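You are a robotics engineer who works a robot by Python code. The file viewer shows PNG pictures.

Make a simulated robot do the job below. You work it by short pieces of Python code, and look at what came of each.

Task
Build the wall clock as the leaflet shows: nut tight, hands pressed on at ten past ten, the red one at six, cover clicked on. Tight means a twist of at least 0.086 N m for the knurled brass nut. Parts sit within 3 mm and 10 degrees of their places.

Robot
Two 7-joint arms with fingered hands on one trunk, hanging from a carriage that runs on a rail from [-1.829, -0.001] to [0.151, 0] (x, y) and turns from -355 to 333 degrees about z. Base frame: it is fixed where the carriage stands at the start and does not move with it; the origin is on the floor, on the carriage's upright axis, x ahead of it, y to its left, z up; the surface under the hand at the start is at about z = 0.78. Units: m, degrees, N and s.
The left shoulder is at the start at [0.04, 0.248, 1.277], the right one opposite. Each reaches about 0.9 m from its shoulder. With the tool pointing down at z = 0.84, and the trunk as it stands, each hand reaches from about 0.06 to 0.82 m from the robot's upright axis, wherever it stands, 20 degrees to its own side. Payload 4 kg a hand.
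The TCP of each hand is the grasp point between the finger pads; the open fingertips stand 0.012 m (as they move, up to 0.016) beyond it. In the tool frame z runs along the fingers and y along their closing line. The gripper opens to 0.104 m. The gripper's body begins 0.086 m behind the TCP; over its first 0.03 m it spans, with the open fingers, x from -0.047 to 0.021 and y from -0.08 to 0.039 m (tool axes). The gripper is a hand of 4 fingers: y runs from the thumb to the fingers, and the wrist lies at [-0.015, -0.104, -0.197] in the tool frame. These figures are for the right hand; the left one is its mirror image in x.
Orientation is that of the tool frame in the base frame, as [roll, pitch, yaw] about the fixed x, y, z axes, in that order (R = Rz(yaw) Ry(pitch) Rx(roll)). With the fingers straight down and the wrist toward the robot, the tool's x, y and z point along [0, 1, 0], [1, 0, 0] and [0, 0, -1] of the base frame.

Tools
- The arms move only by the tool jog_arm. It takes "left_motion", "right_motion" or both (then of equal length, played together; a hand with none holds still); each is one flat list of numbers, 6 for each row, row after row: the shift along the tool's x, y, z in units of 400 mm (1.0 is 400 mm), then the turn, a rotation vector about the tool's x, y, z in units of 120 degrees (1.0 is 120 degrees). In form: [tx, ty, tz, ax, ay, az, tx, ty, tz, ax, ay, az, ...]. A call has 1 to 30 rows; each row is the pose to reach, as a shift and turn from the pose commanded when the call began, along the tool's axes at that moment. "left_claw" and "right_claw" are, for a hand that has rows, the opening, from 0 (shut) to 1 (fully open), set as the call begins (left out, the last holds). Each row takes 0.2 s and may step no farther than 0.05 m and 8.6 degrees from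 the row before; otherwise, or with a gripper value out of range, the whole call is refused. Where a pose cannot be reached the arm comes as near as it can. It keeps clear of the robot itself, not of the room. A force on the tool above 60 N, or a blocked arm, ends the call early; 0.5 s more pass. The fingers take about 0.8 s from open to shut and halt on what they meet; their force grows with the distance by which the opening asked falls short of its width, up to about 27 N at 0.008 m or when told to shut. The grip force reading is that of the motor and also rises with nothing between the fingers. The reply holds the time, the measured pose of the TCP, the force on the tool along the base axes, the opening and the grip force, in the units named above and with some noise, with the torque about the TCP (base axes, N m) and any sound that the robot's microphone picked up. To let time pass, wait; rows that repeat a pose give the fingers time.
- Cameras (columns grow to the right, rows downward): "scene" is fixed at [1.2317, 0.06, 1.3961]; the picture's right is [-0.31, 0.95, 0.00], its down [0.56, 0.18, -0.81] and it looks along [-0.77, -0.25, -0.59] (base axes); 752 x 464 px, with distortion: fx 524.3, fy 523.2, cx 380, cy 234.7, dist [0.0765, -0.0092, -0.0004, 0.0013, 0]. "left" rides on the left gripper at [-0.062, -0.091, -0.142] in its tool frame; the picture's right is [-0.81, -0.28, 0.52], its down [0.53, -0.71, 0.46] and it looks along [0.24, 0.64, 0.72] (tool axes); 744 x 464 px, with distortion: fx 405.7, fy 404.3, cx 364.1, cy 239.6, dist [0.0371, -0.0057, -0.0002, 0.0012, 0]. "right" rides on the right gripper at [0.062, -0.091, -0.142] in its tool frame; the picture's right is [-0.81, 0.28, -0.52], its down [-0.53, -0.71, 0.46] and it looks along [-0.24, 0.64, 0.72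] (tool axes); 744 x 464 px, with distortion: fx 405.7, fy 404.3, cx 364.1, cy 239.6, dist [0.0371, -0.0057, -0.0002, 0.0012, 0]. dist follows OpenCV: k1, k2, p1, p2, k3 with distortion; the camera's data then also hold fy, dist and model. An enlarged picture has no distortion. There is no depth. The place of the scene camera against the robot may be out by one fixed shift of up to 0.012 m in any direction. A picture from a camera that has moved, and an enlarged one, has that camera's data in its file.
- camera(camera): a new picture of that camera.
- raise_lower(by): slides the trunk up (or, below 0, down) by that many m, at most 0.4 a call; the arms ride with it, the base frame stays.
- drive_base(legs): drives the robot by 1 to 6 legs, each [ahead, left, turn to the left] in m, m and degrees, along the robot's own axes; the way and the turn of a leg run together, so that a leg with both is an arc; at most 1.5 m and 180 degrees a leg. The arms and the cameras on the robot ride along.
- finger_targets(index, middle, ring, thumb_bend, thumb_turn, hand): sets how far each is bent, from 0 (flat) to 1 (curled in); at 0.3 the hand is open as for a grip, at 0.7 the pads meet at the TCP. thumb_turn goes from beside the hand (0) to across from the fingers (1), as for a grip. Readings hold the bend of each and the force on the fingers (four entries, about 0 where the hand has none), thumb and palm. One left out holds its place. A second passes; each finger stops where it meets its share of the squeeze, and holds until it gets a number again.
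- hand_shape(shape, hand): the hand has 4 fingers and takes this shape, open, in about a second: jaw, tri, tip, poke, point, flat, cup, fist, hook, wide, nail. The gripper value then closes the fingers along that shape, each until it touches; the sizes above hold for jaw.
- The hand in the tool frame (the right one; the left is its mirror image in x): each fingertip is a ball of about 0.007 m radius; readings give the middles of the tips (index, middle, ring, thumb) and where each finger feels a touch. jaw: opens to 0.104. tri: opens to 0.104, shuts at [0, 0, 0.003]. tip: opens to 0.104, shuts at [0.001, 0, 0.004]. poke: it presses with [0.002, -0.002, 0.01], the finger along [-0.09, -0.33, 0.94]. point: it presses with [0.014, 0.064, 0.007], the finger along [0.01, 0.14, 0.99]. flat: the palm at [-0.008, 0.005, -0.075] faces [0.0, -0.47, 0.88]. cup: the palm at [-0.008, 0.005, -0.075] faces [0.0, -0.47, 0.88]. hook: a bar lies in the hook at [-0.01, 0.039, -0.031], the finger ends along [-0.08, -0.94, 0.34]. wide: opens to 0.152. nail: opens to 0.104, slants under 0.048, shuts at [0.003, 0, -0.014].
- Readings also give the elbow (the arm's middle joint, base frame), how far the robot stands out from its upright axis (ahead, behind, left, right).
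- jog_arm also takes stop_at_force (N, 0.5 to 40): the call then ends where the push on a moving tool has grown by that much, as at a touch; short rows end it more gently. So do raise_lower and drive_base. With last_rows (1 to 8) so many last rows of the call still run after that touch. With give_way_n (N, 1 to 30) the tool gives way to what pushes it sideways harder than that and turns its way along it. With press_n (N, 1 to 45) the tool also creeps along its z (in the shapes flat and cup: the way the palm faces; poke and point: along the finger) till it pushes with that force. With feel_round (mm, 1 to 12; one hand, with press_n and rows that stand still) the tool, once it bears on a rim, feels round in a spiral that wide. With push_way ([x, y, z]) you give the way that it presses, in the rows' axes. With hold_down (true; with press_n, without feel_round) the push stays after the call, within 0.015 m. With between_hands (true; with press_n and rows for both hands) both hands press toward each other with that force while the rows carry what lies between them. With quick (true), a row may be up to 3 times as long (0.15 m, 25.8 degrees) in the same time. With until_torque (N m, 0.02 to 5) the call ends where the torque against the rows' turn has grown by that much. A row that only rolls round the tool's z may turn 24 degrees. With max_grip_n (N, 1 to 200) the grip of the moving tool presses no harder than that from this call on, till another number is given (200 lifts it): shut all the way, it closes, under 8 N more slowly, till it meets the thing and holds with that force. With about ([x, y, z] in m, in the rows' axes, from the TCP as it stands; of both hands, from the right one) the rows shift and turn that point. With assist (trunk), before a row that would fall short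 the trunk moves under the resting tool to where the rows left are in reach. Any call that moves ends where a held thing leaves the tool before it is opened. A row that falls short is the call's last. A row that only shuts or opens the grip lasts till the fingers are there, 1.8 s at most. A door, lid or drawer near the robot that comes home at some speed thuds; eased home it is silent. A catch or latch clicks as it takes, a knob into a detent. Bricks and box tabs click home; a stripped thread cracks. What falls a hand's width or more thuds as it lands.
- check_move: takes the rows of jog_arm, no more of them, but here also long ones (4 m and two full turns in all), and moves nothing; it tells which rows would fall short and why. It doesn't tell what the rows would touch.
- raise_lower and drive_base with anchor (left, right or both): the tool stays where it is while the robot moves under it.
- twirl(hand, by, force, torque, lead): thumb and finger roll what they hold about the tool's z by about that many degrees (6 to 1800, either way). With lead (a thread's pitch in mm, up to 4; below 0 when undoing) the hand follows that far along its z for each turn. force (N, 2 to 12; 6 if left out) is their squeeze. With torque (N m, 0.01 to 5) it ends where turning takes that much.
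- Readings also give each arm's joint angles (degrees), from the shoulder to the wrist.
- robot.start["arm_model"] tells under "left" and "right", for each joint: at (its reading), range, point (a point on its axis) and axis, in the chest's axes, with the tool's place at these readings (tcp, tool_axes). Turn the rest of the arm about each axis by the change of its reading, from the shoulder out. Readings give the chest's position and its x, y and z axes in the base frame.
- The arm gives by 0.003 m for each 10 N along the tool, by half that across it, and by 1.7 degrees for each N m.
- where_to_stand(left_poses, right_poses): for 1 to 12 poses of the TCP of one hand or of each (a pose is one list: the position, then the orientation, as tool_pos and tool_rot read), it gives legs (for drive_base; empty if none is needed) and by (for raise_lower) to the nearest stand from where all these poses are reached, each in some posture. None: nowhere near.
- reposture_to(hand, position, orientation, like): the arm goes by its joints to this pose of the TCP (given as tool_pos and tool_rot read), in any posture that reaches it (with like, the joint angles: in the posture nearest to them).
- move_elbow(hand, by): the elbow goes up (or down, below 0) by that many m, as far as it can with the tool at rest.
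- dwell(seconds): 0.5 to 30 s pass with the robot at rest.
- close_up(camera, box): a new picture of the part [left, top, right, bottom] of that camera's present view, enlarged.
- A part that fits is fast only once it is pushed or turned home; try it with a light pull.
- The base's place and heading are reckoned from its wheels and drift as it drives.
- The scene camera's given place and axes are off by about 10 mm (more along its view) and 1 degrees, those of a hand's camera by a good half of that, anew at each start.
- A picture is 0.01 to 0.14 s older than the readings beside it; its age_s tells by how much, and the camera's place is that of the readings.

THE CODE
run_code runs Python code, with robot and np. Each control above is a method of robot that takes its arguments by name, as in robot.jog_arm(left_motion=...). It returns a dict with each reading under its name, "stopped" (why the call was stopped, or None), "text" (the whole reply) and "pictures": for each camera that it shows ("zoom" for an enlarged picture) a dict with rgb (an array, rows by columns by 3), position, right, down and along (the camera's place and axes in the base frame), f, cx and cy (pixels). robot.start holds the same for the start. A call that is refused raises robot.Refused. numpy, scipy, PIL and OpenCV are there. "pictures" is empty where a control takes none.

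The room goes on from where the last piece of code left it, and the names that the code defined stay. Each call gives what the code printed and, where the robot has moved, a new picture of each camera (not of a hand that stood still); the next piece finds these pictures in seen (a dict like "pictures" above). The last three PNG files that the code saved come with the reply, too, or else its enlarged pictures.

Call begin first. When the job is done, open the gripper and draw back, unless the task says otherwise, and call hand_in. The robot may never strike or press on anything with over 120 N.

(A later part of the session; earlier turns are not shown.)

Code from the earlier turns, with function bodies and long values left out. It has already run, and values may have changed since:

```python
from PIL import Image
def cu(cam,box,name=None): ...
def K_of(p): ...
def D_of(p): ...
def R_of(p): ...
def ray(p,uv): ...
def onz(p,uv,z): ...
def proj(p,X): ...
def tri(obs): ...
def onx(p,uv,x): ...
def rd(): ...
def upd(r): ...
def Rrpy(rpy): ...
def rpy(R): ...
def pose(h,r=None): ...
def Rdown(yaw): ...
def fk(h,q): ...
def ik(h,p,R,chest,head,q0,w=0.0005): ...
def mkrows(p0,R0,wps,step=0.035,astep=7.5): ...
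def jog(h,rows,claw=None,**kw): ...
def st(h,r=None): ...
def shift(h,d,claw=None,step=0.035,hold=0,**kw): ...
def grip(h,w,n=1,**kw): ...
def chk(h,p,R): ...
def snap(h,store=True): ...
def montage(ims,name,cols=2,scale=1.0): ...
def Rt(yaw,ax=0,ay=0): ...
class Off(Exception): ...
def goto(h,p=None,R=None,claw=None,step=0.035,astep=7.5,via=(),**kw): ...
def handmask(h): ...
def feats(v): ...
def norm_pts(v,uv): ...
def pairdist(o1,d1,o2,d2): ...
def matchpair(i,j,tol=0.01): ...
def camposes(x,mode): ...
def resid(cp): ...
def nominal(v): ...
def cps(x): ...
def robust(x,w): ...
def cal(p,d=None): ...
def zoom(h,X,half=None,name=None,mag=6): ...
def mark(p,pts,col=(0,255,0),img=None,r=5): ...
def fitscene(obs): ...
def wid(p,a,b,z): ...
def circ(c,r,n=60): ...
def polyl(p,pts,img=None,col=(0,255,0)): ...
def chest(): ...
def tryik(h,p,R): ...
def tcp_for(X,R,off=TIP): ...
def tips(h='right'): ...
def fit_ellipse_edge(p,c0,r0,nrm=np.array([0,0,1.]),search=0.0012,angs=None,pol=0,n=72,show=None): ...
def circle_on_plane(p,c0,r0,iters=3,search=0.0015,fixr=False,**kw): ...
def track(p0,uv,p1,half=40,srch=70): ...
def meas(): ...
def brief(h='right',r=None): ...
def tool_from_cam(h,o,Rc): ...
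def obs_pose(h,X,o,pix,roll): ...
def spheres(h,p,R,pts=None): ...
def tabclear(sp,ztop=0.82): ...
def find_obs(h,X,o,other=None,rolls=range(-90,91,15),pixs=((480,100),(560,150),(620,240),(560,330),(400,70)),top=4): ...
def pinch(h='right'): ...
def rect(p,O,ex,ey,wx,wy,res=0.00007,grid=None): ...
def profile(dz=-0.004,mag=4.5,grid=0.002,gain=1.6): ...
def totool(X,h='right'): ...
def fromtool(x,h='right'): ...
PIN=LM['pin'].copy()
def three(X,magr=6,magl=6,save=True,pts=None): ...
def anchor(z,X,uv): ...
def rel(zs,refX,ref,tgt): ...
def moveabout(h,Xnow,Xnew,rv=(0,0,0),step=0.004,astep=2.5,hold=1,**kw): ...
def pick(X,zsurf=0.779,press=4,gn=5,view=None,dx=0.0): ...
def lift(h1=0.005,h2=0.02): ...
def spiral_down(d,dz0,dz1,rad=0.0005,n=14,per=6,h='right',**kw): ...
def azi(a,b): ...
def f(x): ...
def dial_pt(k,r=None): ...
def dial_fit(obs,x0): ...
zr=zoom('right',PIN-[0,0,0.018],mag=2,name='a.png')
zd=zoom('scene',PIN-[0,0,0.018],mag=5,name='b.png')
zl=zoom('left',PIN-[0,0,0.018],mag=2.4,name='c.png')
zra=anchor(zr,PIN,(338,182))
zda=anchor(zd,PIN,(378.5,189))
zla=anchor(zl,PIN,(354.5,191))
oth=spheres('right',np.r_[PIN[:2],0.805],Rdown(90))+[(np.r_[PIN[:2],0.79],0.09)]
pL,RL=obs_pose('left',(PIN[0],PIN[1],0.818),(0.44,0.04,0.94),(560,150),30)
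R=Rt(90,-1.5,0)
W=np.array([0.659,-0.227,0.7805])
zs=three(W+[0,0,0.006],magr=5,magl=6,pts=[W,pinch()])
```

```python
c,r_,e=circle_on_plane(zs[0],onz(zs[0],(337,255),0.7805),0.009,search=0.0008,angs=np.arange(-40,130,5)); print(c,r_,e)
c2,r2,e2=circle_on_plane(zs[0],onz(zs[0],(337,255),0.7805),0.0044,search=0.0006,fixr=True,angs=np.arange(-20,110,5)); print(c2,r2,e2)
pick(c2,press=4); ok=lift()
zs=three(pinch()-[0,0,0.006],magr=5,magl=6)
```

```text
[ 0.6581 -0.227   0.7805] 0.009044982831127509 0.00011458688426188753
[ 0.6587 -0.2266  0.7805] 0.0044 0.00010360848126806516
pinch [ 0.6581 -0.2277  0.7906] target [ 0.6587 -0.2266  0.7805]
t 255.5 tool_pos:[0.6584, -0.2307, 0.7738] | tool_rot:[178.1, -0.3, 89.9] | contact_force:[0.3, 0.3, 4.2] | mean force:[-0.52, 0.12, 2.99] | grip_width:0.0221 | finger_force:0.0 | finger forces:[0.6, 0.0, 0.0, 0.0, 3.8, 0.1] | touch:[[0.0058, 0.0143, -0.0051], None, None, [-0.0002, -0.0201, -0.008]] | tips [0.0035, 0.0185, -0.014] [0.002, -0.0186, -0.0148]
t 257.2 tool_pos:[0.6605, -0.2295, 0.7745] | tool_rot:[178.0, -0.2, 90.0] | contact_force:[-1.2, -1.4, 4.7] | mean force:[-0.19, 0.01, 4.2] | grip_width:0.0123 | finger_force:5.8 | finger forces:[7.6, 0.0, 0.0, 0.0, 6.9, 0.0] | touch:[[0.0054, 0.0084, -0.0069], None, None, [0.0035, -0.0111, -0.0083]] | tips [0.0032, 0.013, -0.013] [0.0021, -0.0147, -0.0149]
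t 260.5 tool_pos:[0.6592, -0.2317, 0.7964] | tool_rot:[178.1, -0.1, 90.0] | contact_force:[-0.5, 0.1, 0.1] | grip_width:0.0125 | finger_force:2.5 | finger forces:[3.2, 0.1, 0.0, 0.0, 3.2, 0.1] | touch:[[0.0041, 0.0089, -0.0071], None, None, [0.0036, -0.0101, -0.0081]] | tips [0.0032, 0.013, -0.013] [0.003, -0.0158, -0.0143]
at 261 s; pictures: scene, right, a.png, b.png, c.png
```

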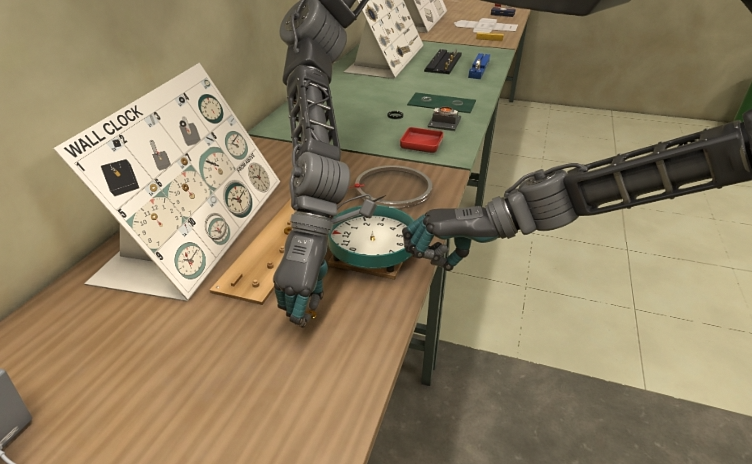

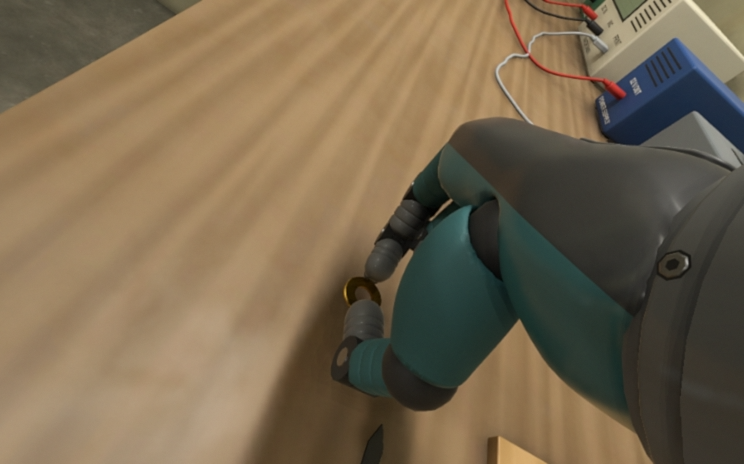

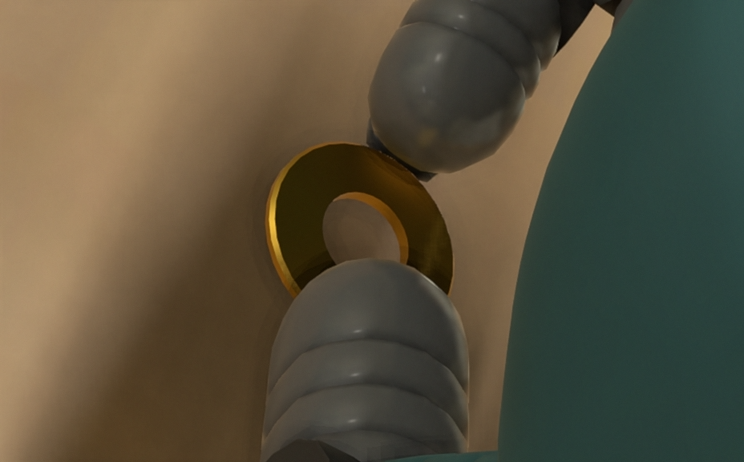

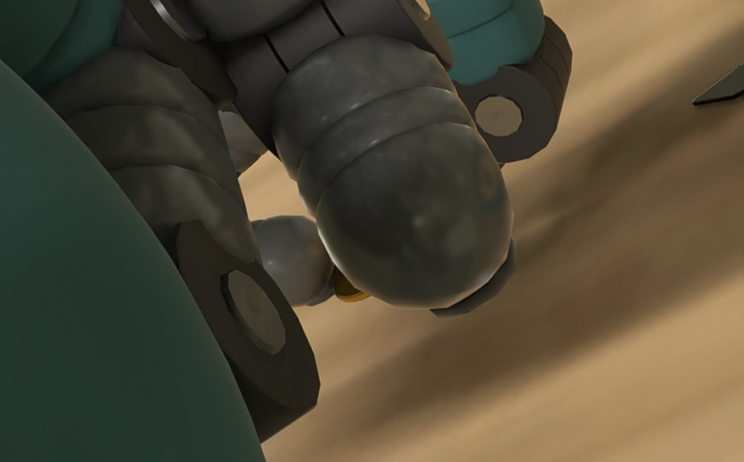

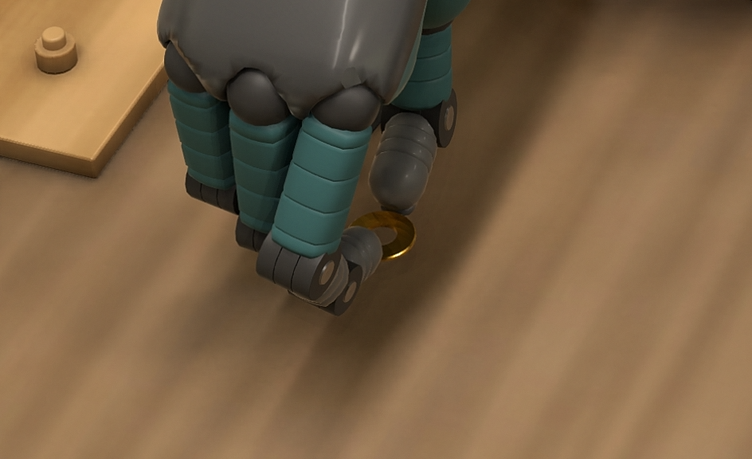

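```python
Xh=onz(zs[0],(362,236),fromtool((0,0,-0.0065))[2]); HOLE=totool(Xh); print(HOLE)
r=shift('right',(0,0,0.052),step=0.01); assert not r['stopped']
r=moveabout('right',fromtool(HOLE),np.r_[PIN[:2],0.855],step=0.016,hold=0); assert not r['stopped']
r=moveabout('right',fromtool(HOLE),np.r_[PIN[:2],0.835],step=0.005,hold=2); brief()
zs=three(PIN+[0,0,0.0],magr=6,magl=6)
```

```text
[ 0.0033  0.0002 -0.0065]
t 266.7 tool_pos:[0.4407, -0.1967, 0.8273] | tool_rot:[178.1, -0.1, 90.0] | contact_force:[-0.5, 0.1, 0.3] | mean force:[0.29, 0.02, 0.28] | grip_width:0.0125 | finger_force:2.9 | finger forces:[3.1, 0.0, 0.0, 0.0, 3.1, 0.1] | touch:[[0.0026, 0.0096, -0.0069], None, None, [0.0048, -0.0098, -0.0079]] | tips [0.0032, 0.013, -0.013] [0.003, -0.0158, -0.0143]
at 267 s; pictures: scene, right, a.png, b.png, c.png
```

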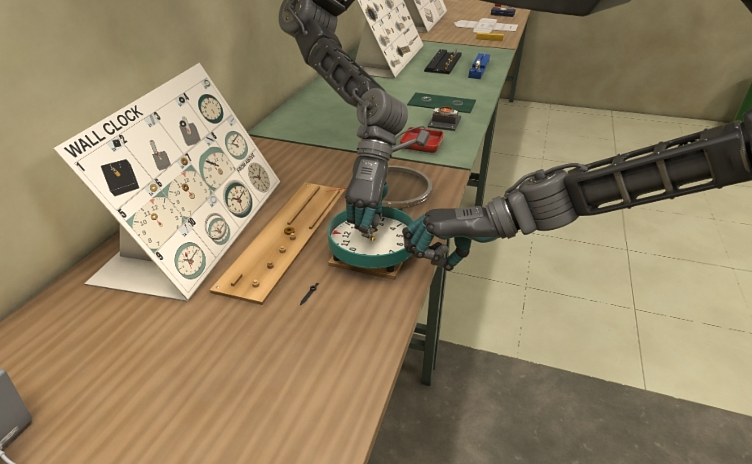

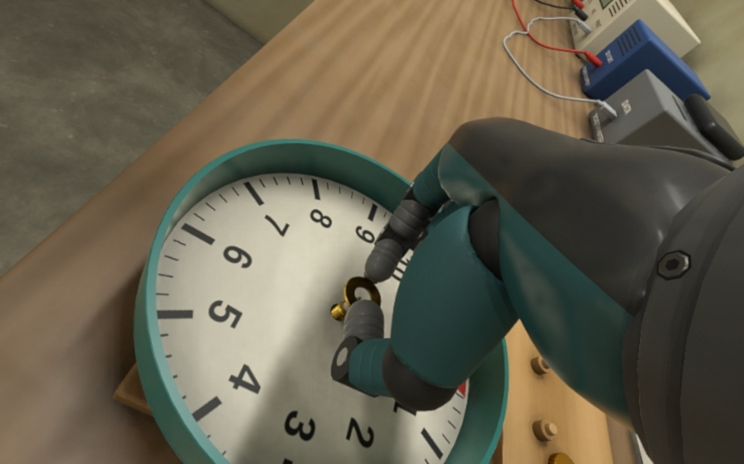

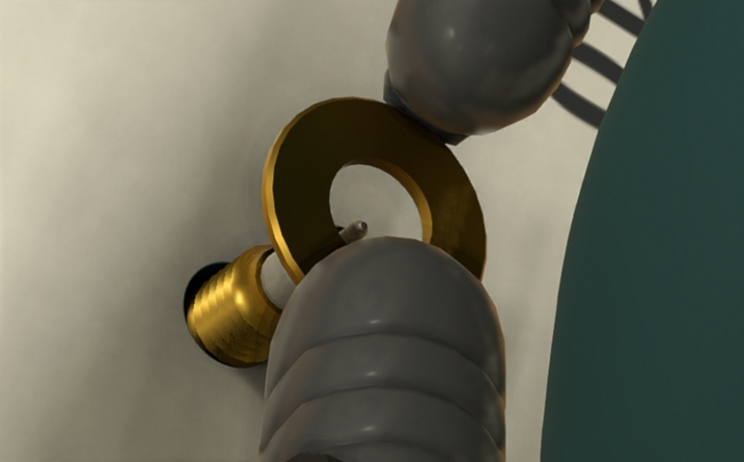

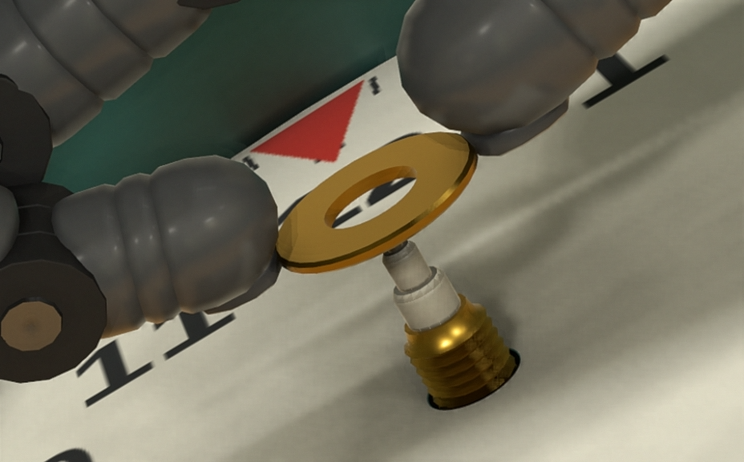

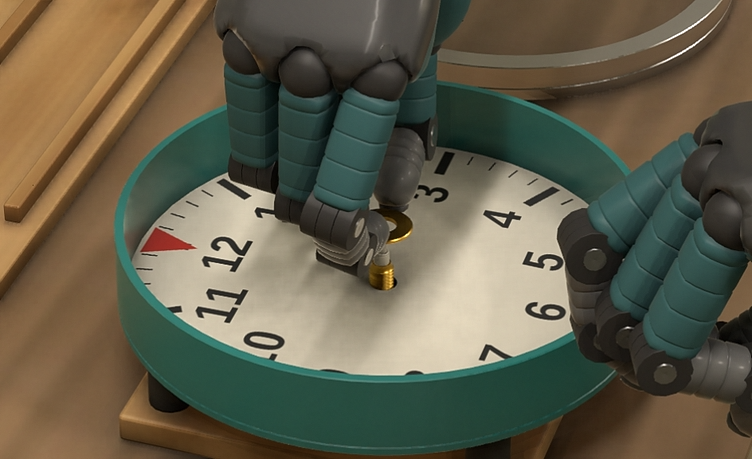

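```python
Xh=rel(zs[:2],PIN,[(360,228),(385.5,226.5)],[(381,215),(370,196)])
r=moveabout('right',Xh,np.r_[PIN[:2],0.8205],(0,0,0),step=0.003,hold=2); brief()
zs=three(PIN+[0,0,-0.008],magr=6,magl=6)
```

```text
rel mm [-0.3  -0.    3.46] res [0.16 0.16]
t 268.2 tool_pos:[0.4418, -0.1983, 0.8146] | tool_rot:[178.1, -0.1, 90.0] | contact_force:[0.5, 0.1, 0.7] | mean force:[-0.01, 0.14, -0.38] | grip_width:0.0125 | finger_force:3.2 | finger forces:[3.1, 0.0, 0.0, 0.0, 3.1, 0.0] | touch:[[0.0025, 0.0086, -0.0074], None, None, [0.0039, -0.0094, -0.0079]] | tips [0.0032, 0.013, -0.013] [0.003, -0.0158, -0.0143]
at 268 s; pictures: scene, right, a.png, b.png, c.png
```

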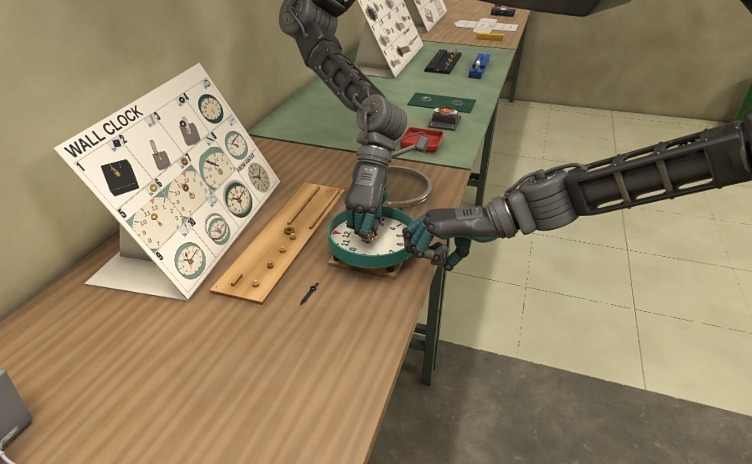

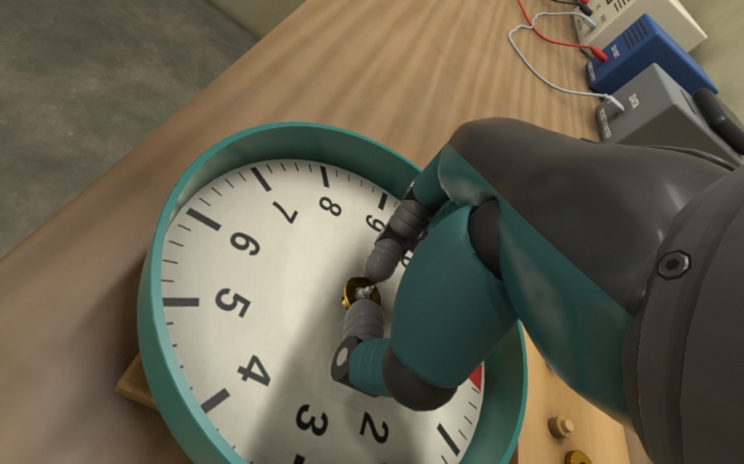

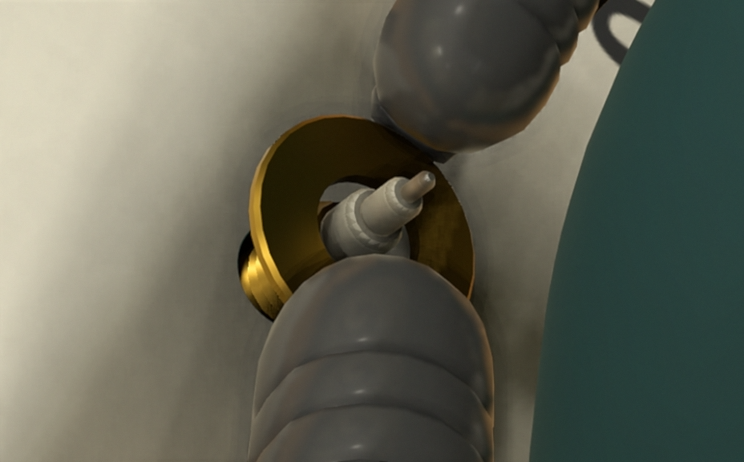

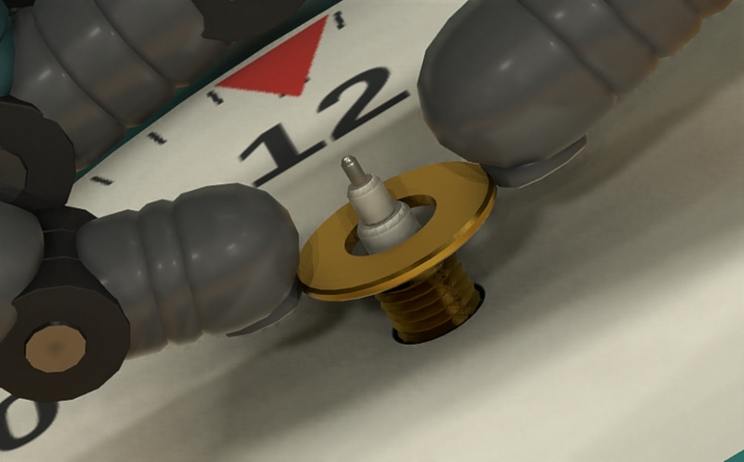

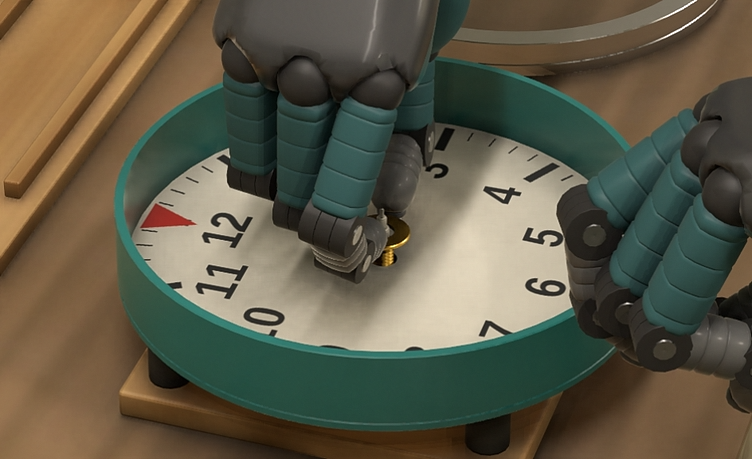

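```python
Xh=rel(zs[:2],PIN,[(427,178),(348,161)],[(369,232),(390,226)])
d=PIN-Xh
r=spiral_down(d,-0.0015,-0.0065,rad=0.0005,n=14,stop_at_force=3.5); brief()
zs=three(PIN+[0,0,-0.012],magr=6,magl=6)
```

```text
rel mm [-0.3  -0.54 -8.61] res [0.08 0.08]
t 271.8 tool_pos:[0.4412, -0.1978, 0.8087] | tool_rot:[178.1, -0.1, 90.0] | contact_force:[0.9, -0.6, 0.0] | grip_width:0.0126 | finger_force:3.1 | finger forces:[3.1, 0.1, 0.1, 0.0, 3.1, 0.1] | touch:[[0.0023, 0.0092, -0.007], None, None, [0.0033, -0.01, -0.0079]] | tips [0.0032, 0.013, -0.013] [0.003, -0.0158, -0.0143]
at 272 s; pictures: scene, right, a.png, b.png, c.png
```

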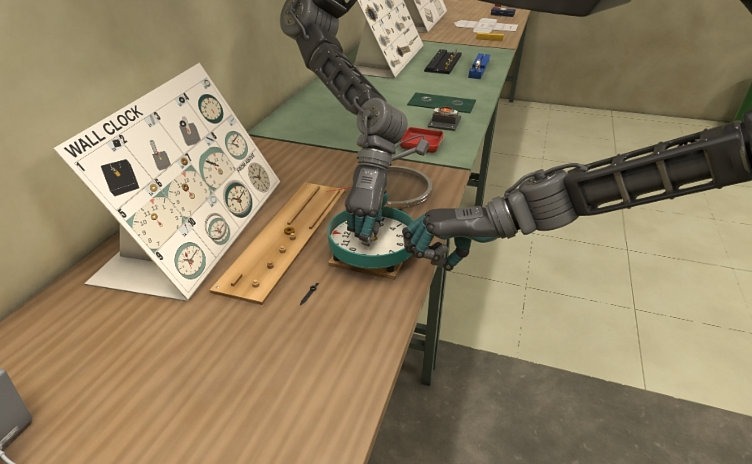

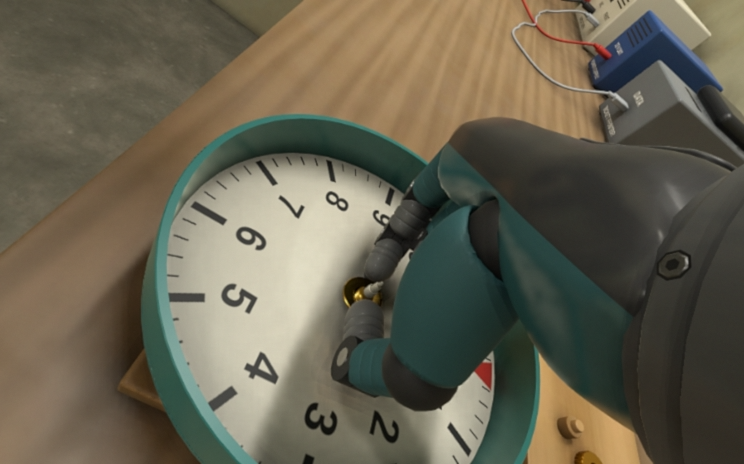

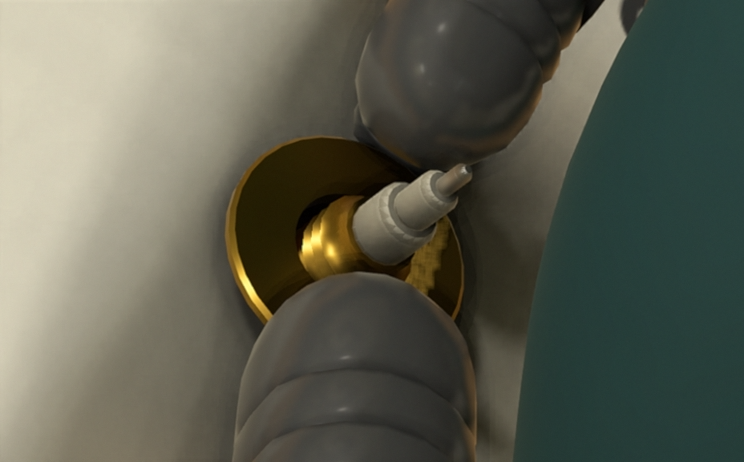

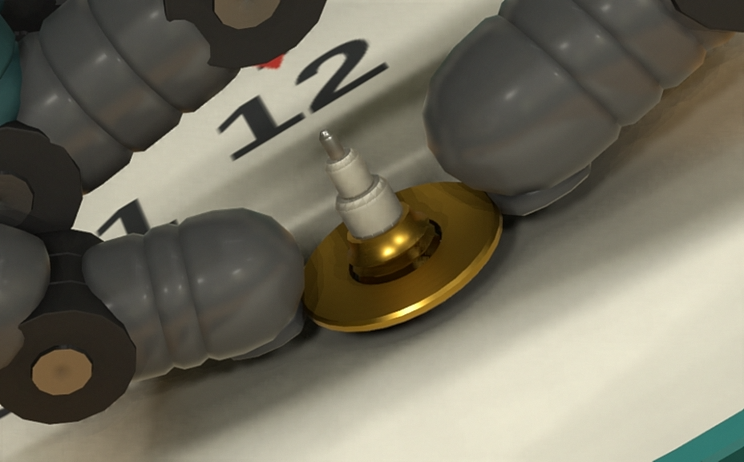

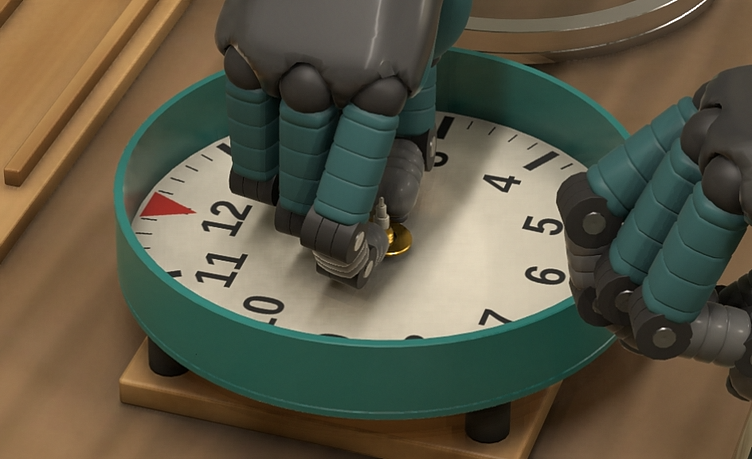

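```python
r=shift('right',(0,0,-0.0025),step=0.001,hold=1,stop_at_force=2); brief()
grip('right',0.026,3)
shift('right',(0,0,0.06),step=0.008); upd(robot.dwell(seconds=0.5))
zw=zoom('left',PIN-[0,0,0.012],name='a.png')
NUT=np.array([0.4382,-0.371,0.792])
R=Rt(90,-1.5,0)
goto('right',tcp_for((0.44,-0.385,0.87),R),R); upd(robot.dwell(seconds=0.5)); st('right')
vr=cal(snap('right')); zr=zoom('right',NUT,mag=4,name='b.png'); zd=zoom('scene',NUT,name='c.png')
```

```text
t 272.9 tool_pos:[0.4427, -0.1973, 0.8057] | tool_rot:[178.1, -0.1, 90.0] | contact_force:[0.1, -0.2, 0.2] | grip_width:0.0126 | finger_force:3.4 | finger forces:[3.1, 0.1, 0.0, 0.0, 3.0, 0.0] | touch:[[0.003, 0.0091, -0.0074], None, None, [0.0039, -0.0105, -0.0076]] | tips [0.0032, 0.013, -0.013] [0.003, -0.0158, -0.0143]
right t 279.0 pos [0.4414, -0.388, 0.8575] rot [178.7, 0.0, 89.9] F [0.3, 0.36, -0.19] w 0.025 gf 0.0 ff [0.1, 0.0, 0.1, 0.1, 0.1, 0.0] q [41.1, 59.4, -82.8, 110.9, 22.9, -36.0, 47.5]
at 279 s; pictures: scene, right, a.png, b.png, c.png
```

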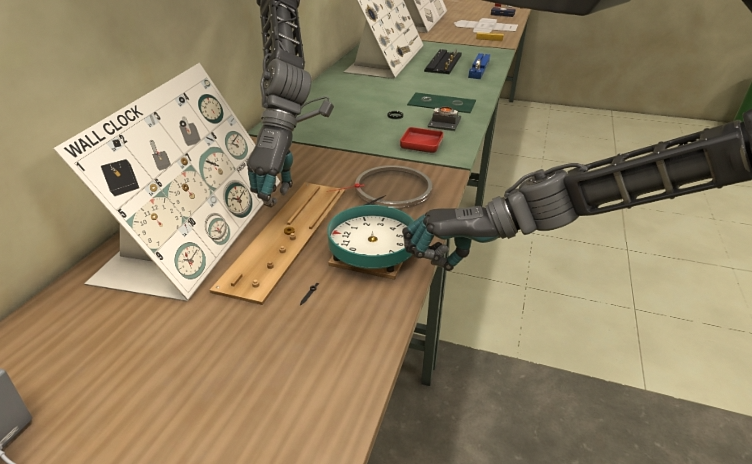

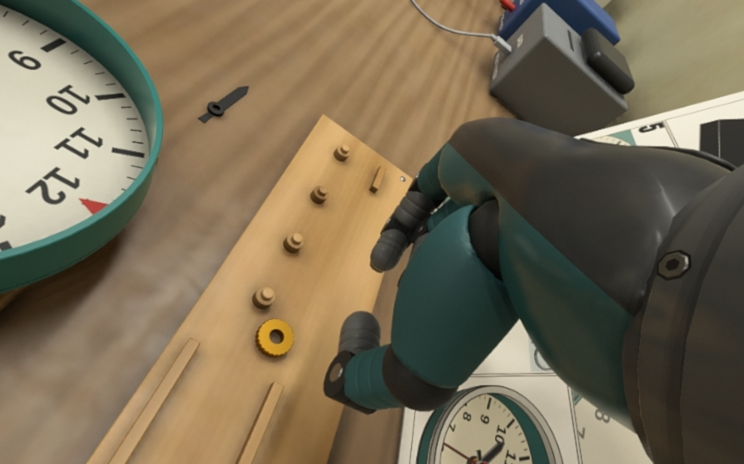

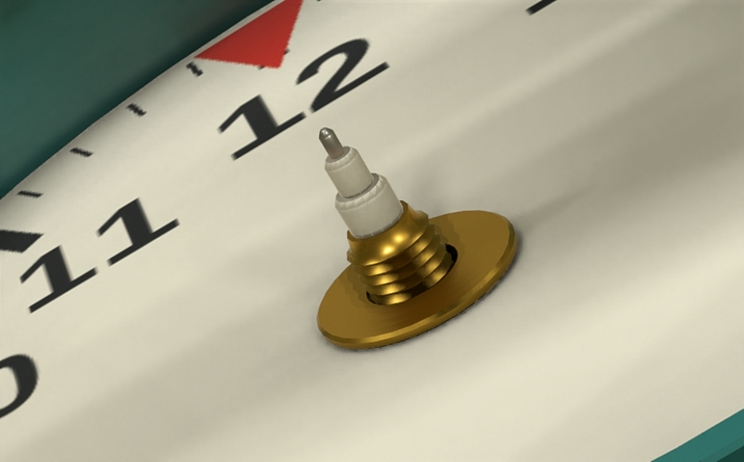

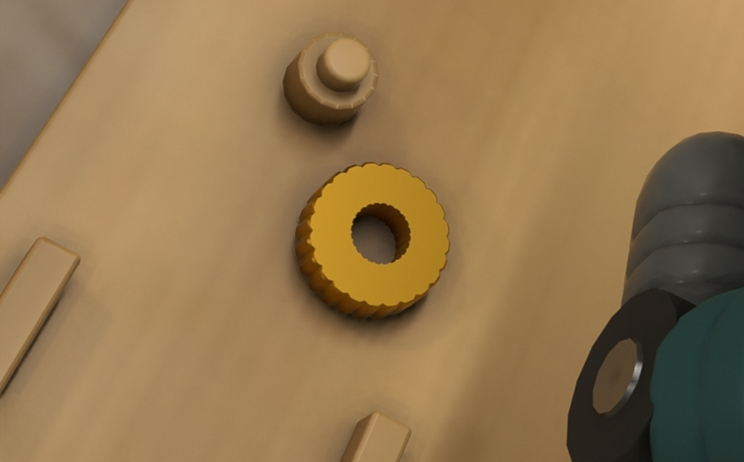

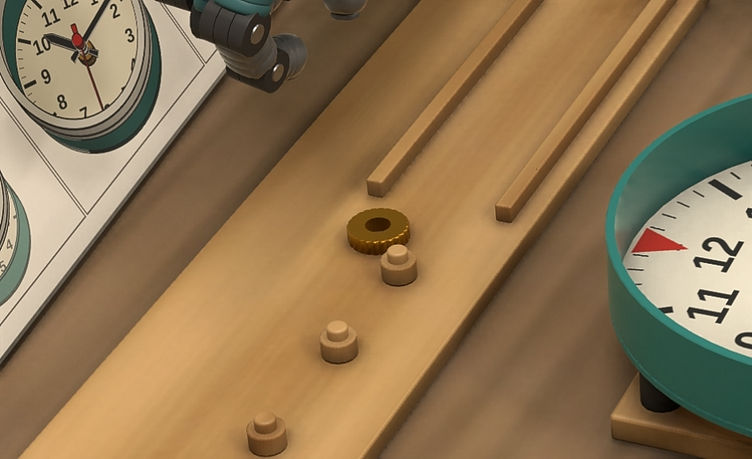

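```python
NUT,e=tri([(zr,(380.5,234)),(zd,(378,224))]); print(NUT,e)
print('peg',tri([(zr,(346,60)),(zd,(398,250))]),'rail',tri([(zr,(392,421)),(zd,(375.5,180))]),tri([(zr,(60,249)),(zd,(504.5,207))]))
print(circle_on_plane(zr,NUT,0.01,search=0.0008,angs=np.arange(-170,20,5)))
im=rect(vr,(0.44,-0.371,0.789),[1,0,0],[0,1,0],0.08,0.06,res=0.0002,grid=0.01)
Image.fromarray(im).save('a.png')
```

```text
[ 0.4376 -0.3711  0.7936] [0.0006913972866523658, 0.0006913972866522707]
peg (array([ 0.4557, -0.3548,  0.7983]), [0.0007247066120188997, 0.0007247066120187343]) rail (array([ 0.4152, -0.3827,  0.7949]), [0.0008361403218374033, 0.0008361403218376228]) (array([ 0.4155, -0.3349,  0.7936]), [0.0009627054859315464, 0.0009627054859316716])
(array([ 0.4381, -0.3717,  0.7936]), np.float64(0.010041939397274003), np.float64(6.026732213053592e-05))
at 279 s; pictures: a.png
```

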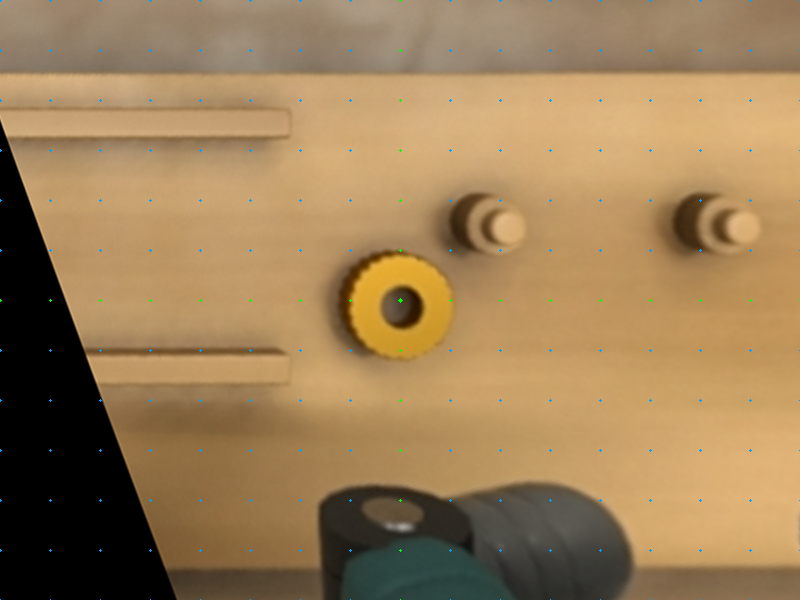

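```python
NUT=np.array([0.438,-0.3715,0.793])
R=Rt(63,-1.0,0)
goto('right',tcp_for(NUT+[0,0,0.05],R),R,claw=0.027/0.104)
goto('right',tcp_for(NUT+[0,0,0.018],R),R,step=0.01); upd(robot.dwell(seconds=0.5)); st('right'); print(pinch())
zs=three(NUT+[0,0,0.004],magr=5,magl=6,pts=[NUT,pinch()])
```

```text
right t 281.8 pos [0.4364, -0.3743, 0.7954] rot [179.2, -0.1, 63.1] F [-0.11, 0.12, -0.12] w 0.0272 gf 0.0 ff [0.1, 0.0, 0.1, 0.0, 0.0, 0.1] q [27.9, 48.5, -76.2, 105.0, 0.9, -54.2, 78.2]
[ 0.4376 -0.3716  0.8099]
at 282 s; pictures: scene, right, a.png, b.png, c.png
```

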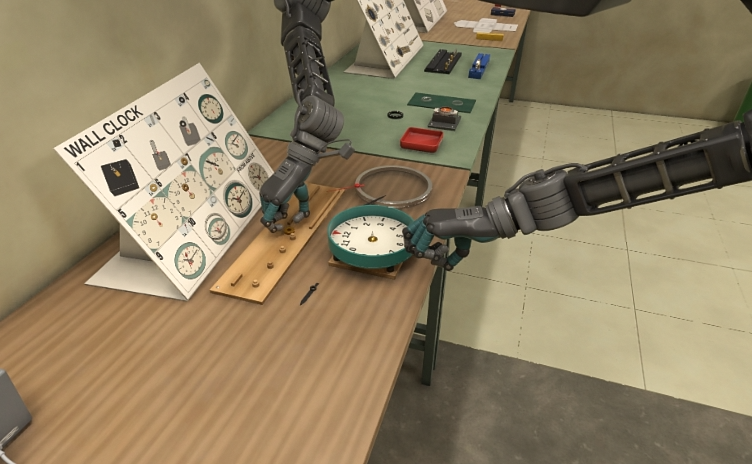

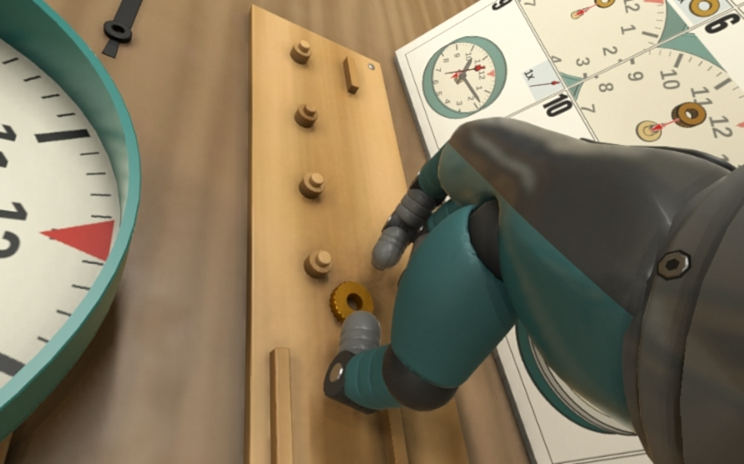

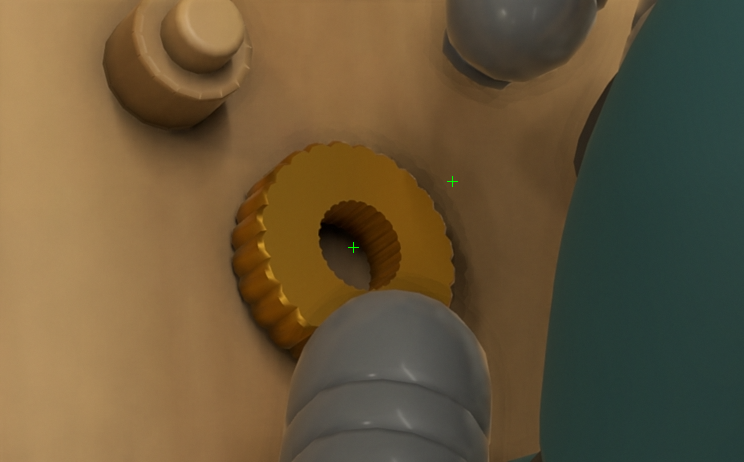

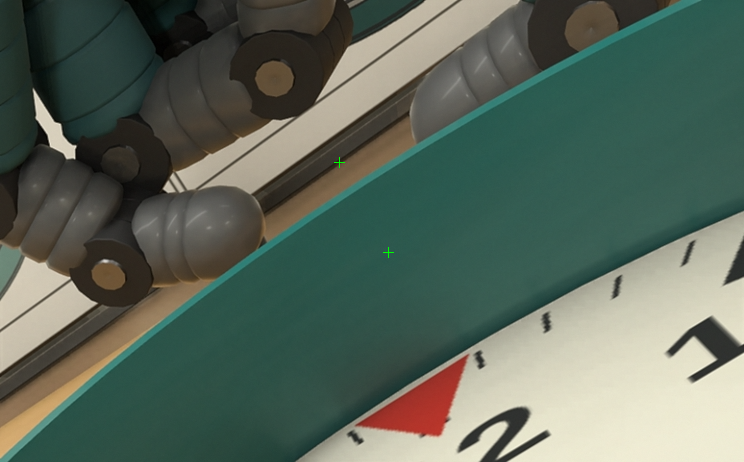

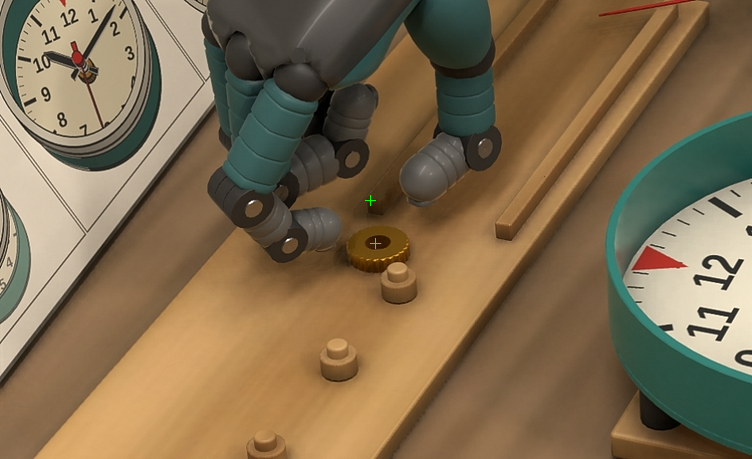

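```python
c=onz(zs[0],(360,245),0.793); print(c)
pick(c,zsurf=0.7875,press=3,gn=6); ok=lift()
zs=three(pinch()-[0,0,0.004],magr=5,magl=6)
```

```text
[ 0.4383 -0.3722  0.793 ]
pinch [ 0.4389 -0.3742  0.7996] target [ 0.4383 -0.3722  0.793 ]
t 284.4 tool_pos:[0.4386, -0.3761, 0.7811] | tool_rot:[179.1, -0.1, 63.1] | contact_force:[-0.3, 0.0, 5.4] | mean force:[-0.23, 0.09, 1.64] | grip_width:0.0267 | finger_force:0.0 | finger forces:[2.4, 0.0, 0.0, 0.1, 3.0, 0.1] | touch:[[0.0059, 0.016, -0.0069], None, None, [0.0003, -0.0231, -0.0064]] | tips [0.0019, 0.0197, -0.0138] [0.002, -0.0206, -0.0151]
t 286.1 tool_pos:[0.4372, -0.3753, 0.7813] | tool_rot:[179.1, -0.1, 63.1] | contact_force:[-1.1, 0.0, 4.3] | mean force:[-0.3, -0.3, 3.15] | grip_width:0.0154 | finger_force:6.0 | finger forces:[7.2, 0.0, 0.1, 0.0, 7.3, 0.0] | touch:[[0.0052, 0.0099, -0.01], None, None, [0.0051, -0.0106, -0.0107]] | tips [0.0036, 0.0139, -0.0146] [0.0031, -0.0159, -0.0147]
t 289.1 tool_pos:[0.4389, -0.3752, 0.8047] | tool_rot:[179.1, -0.1, 63.1] | contact_force:[-0.4, 0.6, 0.4] | grip_width:0.0149 | finger_force:3.4 | finger forces:[2.3, 0.0, 0.0, 0.1, 2.3, 0.0] | touch:[[0.0046, 0.0083, -0.0086], None, None, [0.0041, -0.011, -0.0094]] | tips [0.0036, 0.0139, -0.0146] [0.0031, -0.0159, -0.0147]
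at 289 s; pictures: scene, right, a.png, b.png, c.png
```

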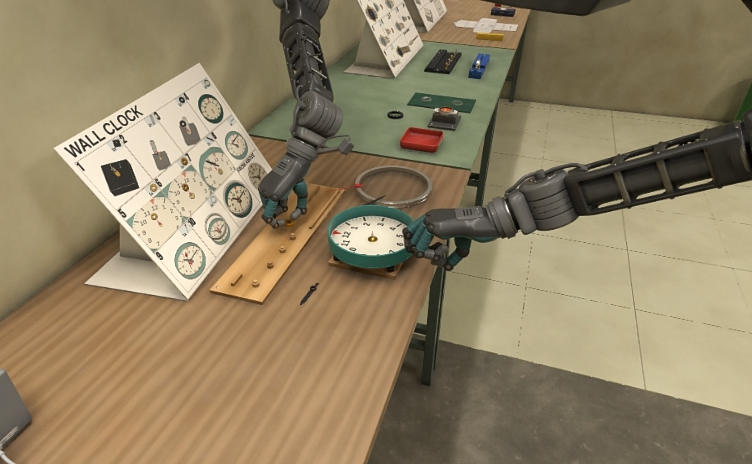

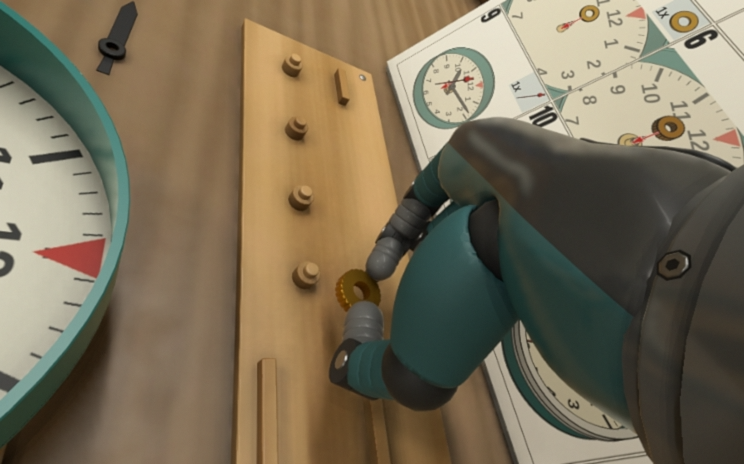

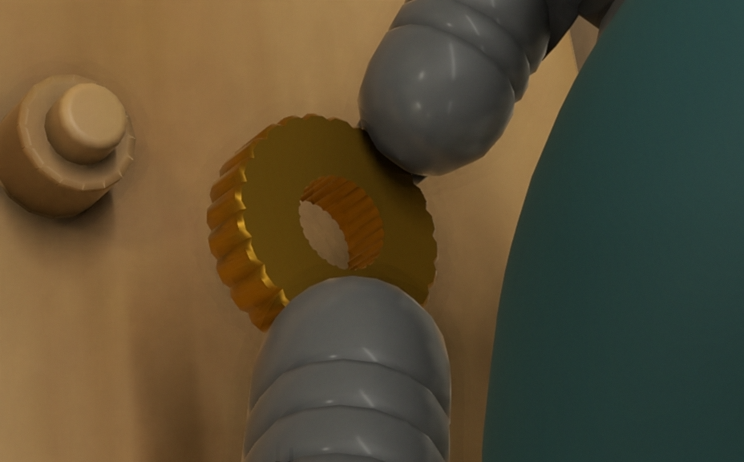

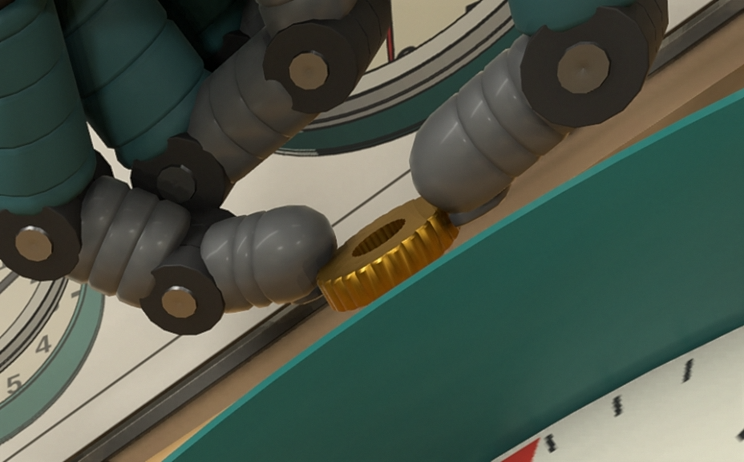

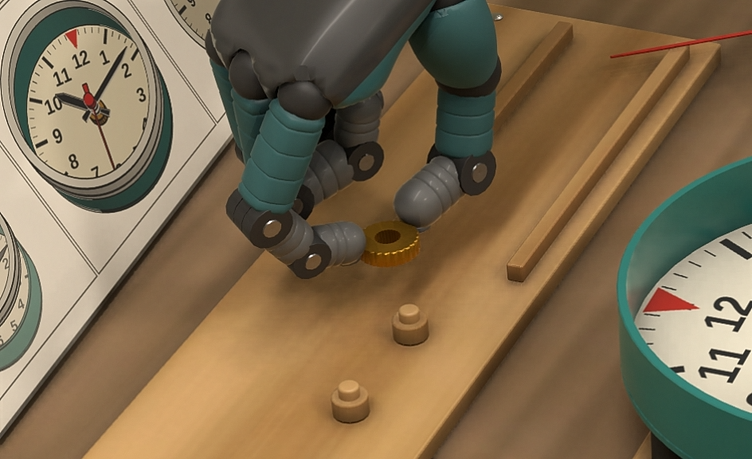

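```python
Xh,e=tri([(zs[0],(341,222)),(zs[1],(379,237))]); HOLE=totool(Xh); print(HOLE,e)
HOLE=totool(onz(zs[0],(341,222),fromtool((0,0,-0.0095))[2])); print(HOLE)
r=shift('right',(0,0,0.045),step=0.01); assert not r['stopped']
r=moveabout('right',fromtool(HOLE),np.r_[PIN[:2],0.858],(0,0,27),step=0.014,hold=0); assert not r['stopped']
r=moveabout('right',fromtool(HOLE),np.r_[PIN[:2],0.838],step=0.005,hold=2); brief()
zs=three(PIN+[0,0,0.002],magr=6,magl=6)
```

```text
[ 0.0061 -0.0012 -0.0103] [0.00042596955215896775, 0.00042596955215904364]
[ 0.0058 -0.0001 -0.0095]
t 294.7 tool_pos:[0.4422, -0.2009, 0.8294] | tool_rot:[179.2, 0.2, 90.3] | contact_force:[0.5, 0.0, -0.7] | mean force:[0.28, 0.09, -0.31] | grip_width:0.0149 | finger_force:2.9 | finger forces:[2.2, 0.0, 0.0, 0.0, 2.1, 0.1] | touch:[[0.0052, 0.0101, -0.0097], None, None, [0.0068, -0.0103, -0.0087]] | tips [0.0036, 0.0139, -0.0146] [0.0031, -0.0159, -0.0147]
at 295 s; pictures: scene, right, a.png, b.png, c.png
```

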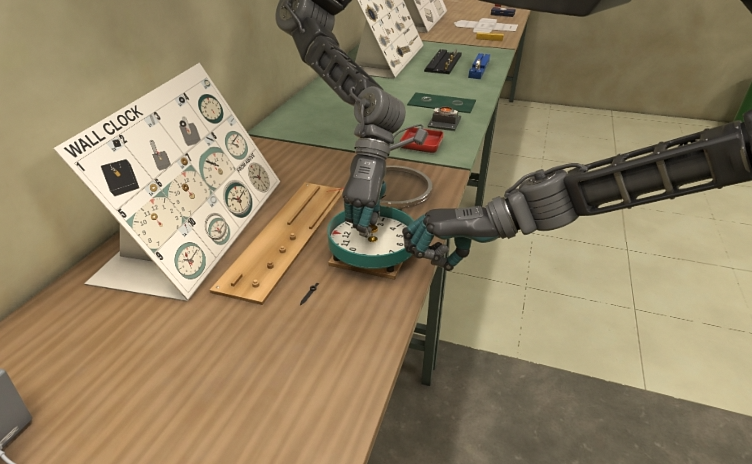

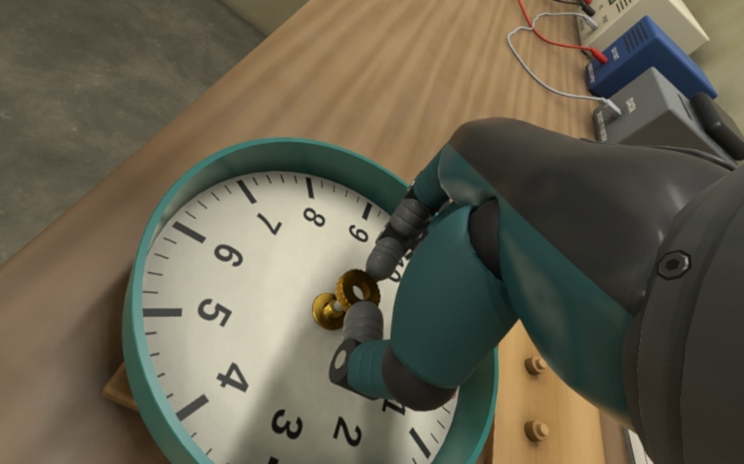

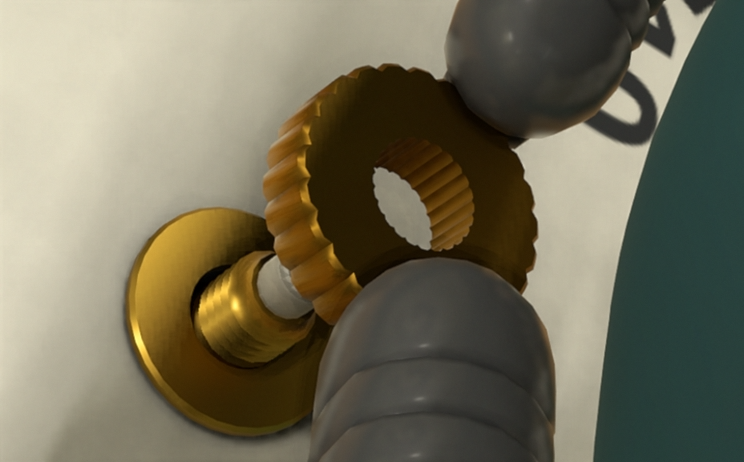

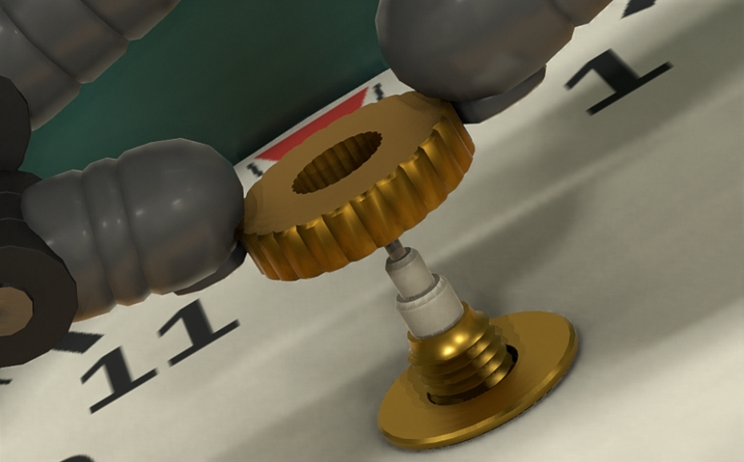

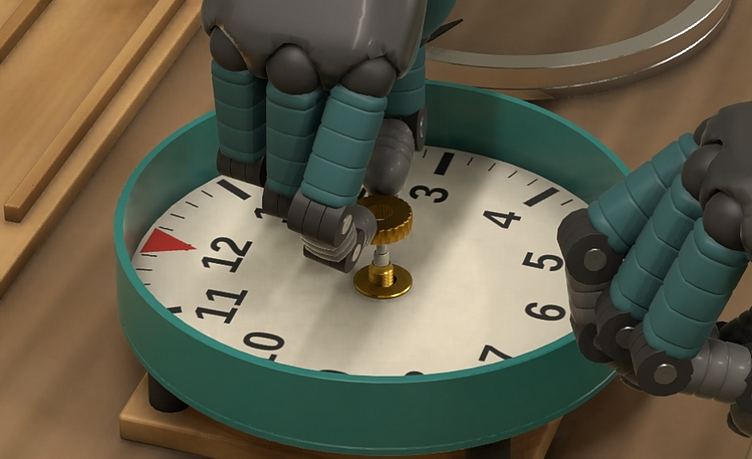

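```python
def ax(z): return np.r_[PIN[:2],z]
za=[anchor(zs[0],ax(0.8165),(284,288)),anchor(zs[1],ax(0.8215),(421,291))]
Xh,e=tri([(za[0],(423,194)),(za[1],(337,162))]); print((Xh-PIN)*1000,e)
r=moveabout('right',Xh,ax(0.8262),(0,-1.5,0),step=0.003,hold=2); brief()
zs=three(PIN+[0,0,-0.006],magr=6,magl=6)
```

```text
[ 0.3114 -0.7089  7.9355] [0.0003267716910849739, 0.0003267716910847298]
t 296.0 tool_pos:[0.4437, -0.203, 0.8185] | tool_rot:[177.7, 0.2, 90.3] | contact_force:[0.3, 0.2, 0.6] | mean force:[-0.09, -0.55, 0.21] | grip_width:0.0149 | finger_force:3.1 | finger forces:[2.3, 0.0, 0.0, 0.1, 2.3, 0.0] | touch:[[0.0051, 0.0089, -0.0087], None, None, [0.0053, -0.0109, -0.0087]] | tips [0.0036, 0.0139, -0.0146] [0.0031, -0.0159, -0.0147]
at 296 s; pictures: scene, right, a.png, b.png, c.png
```

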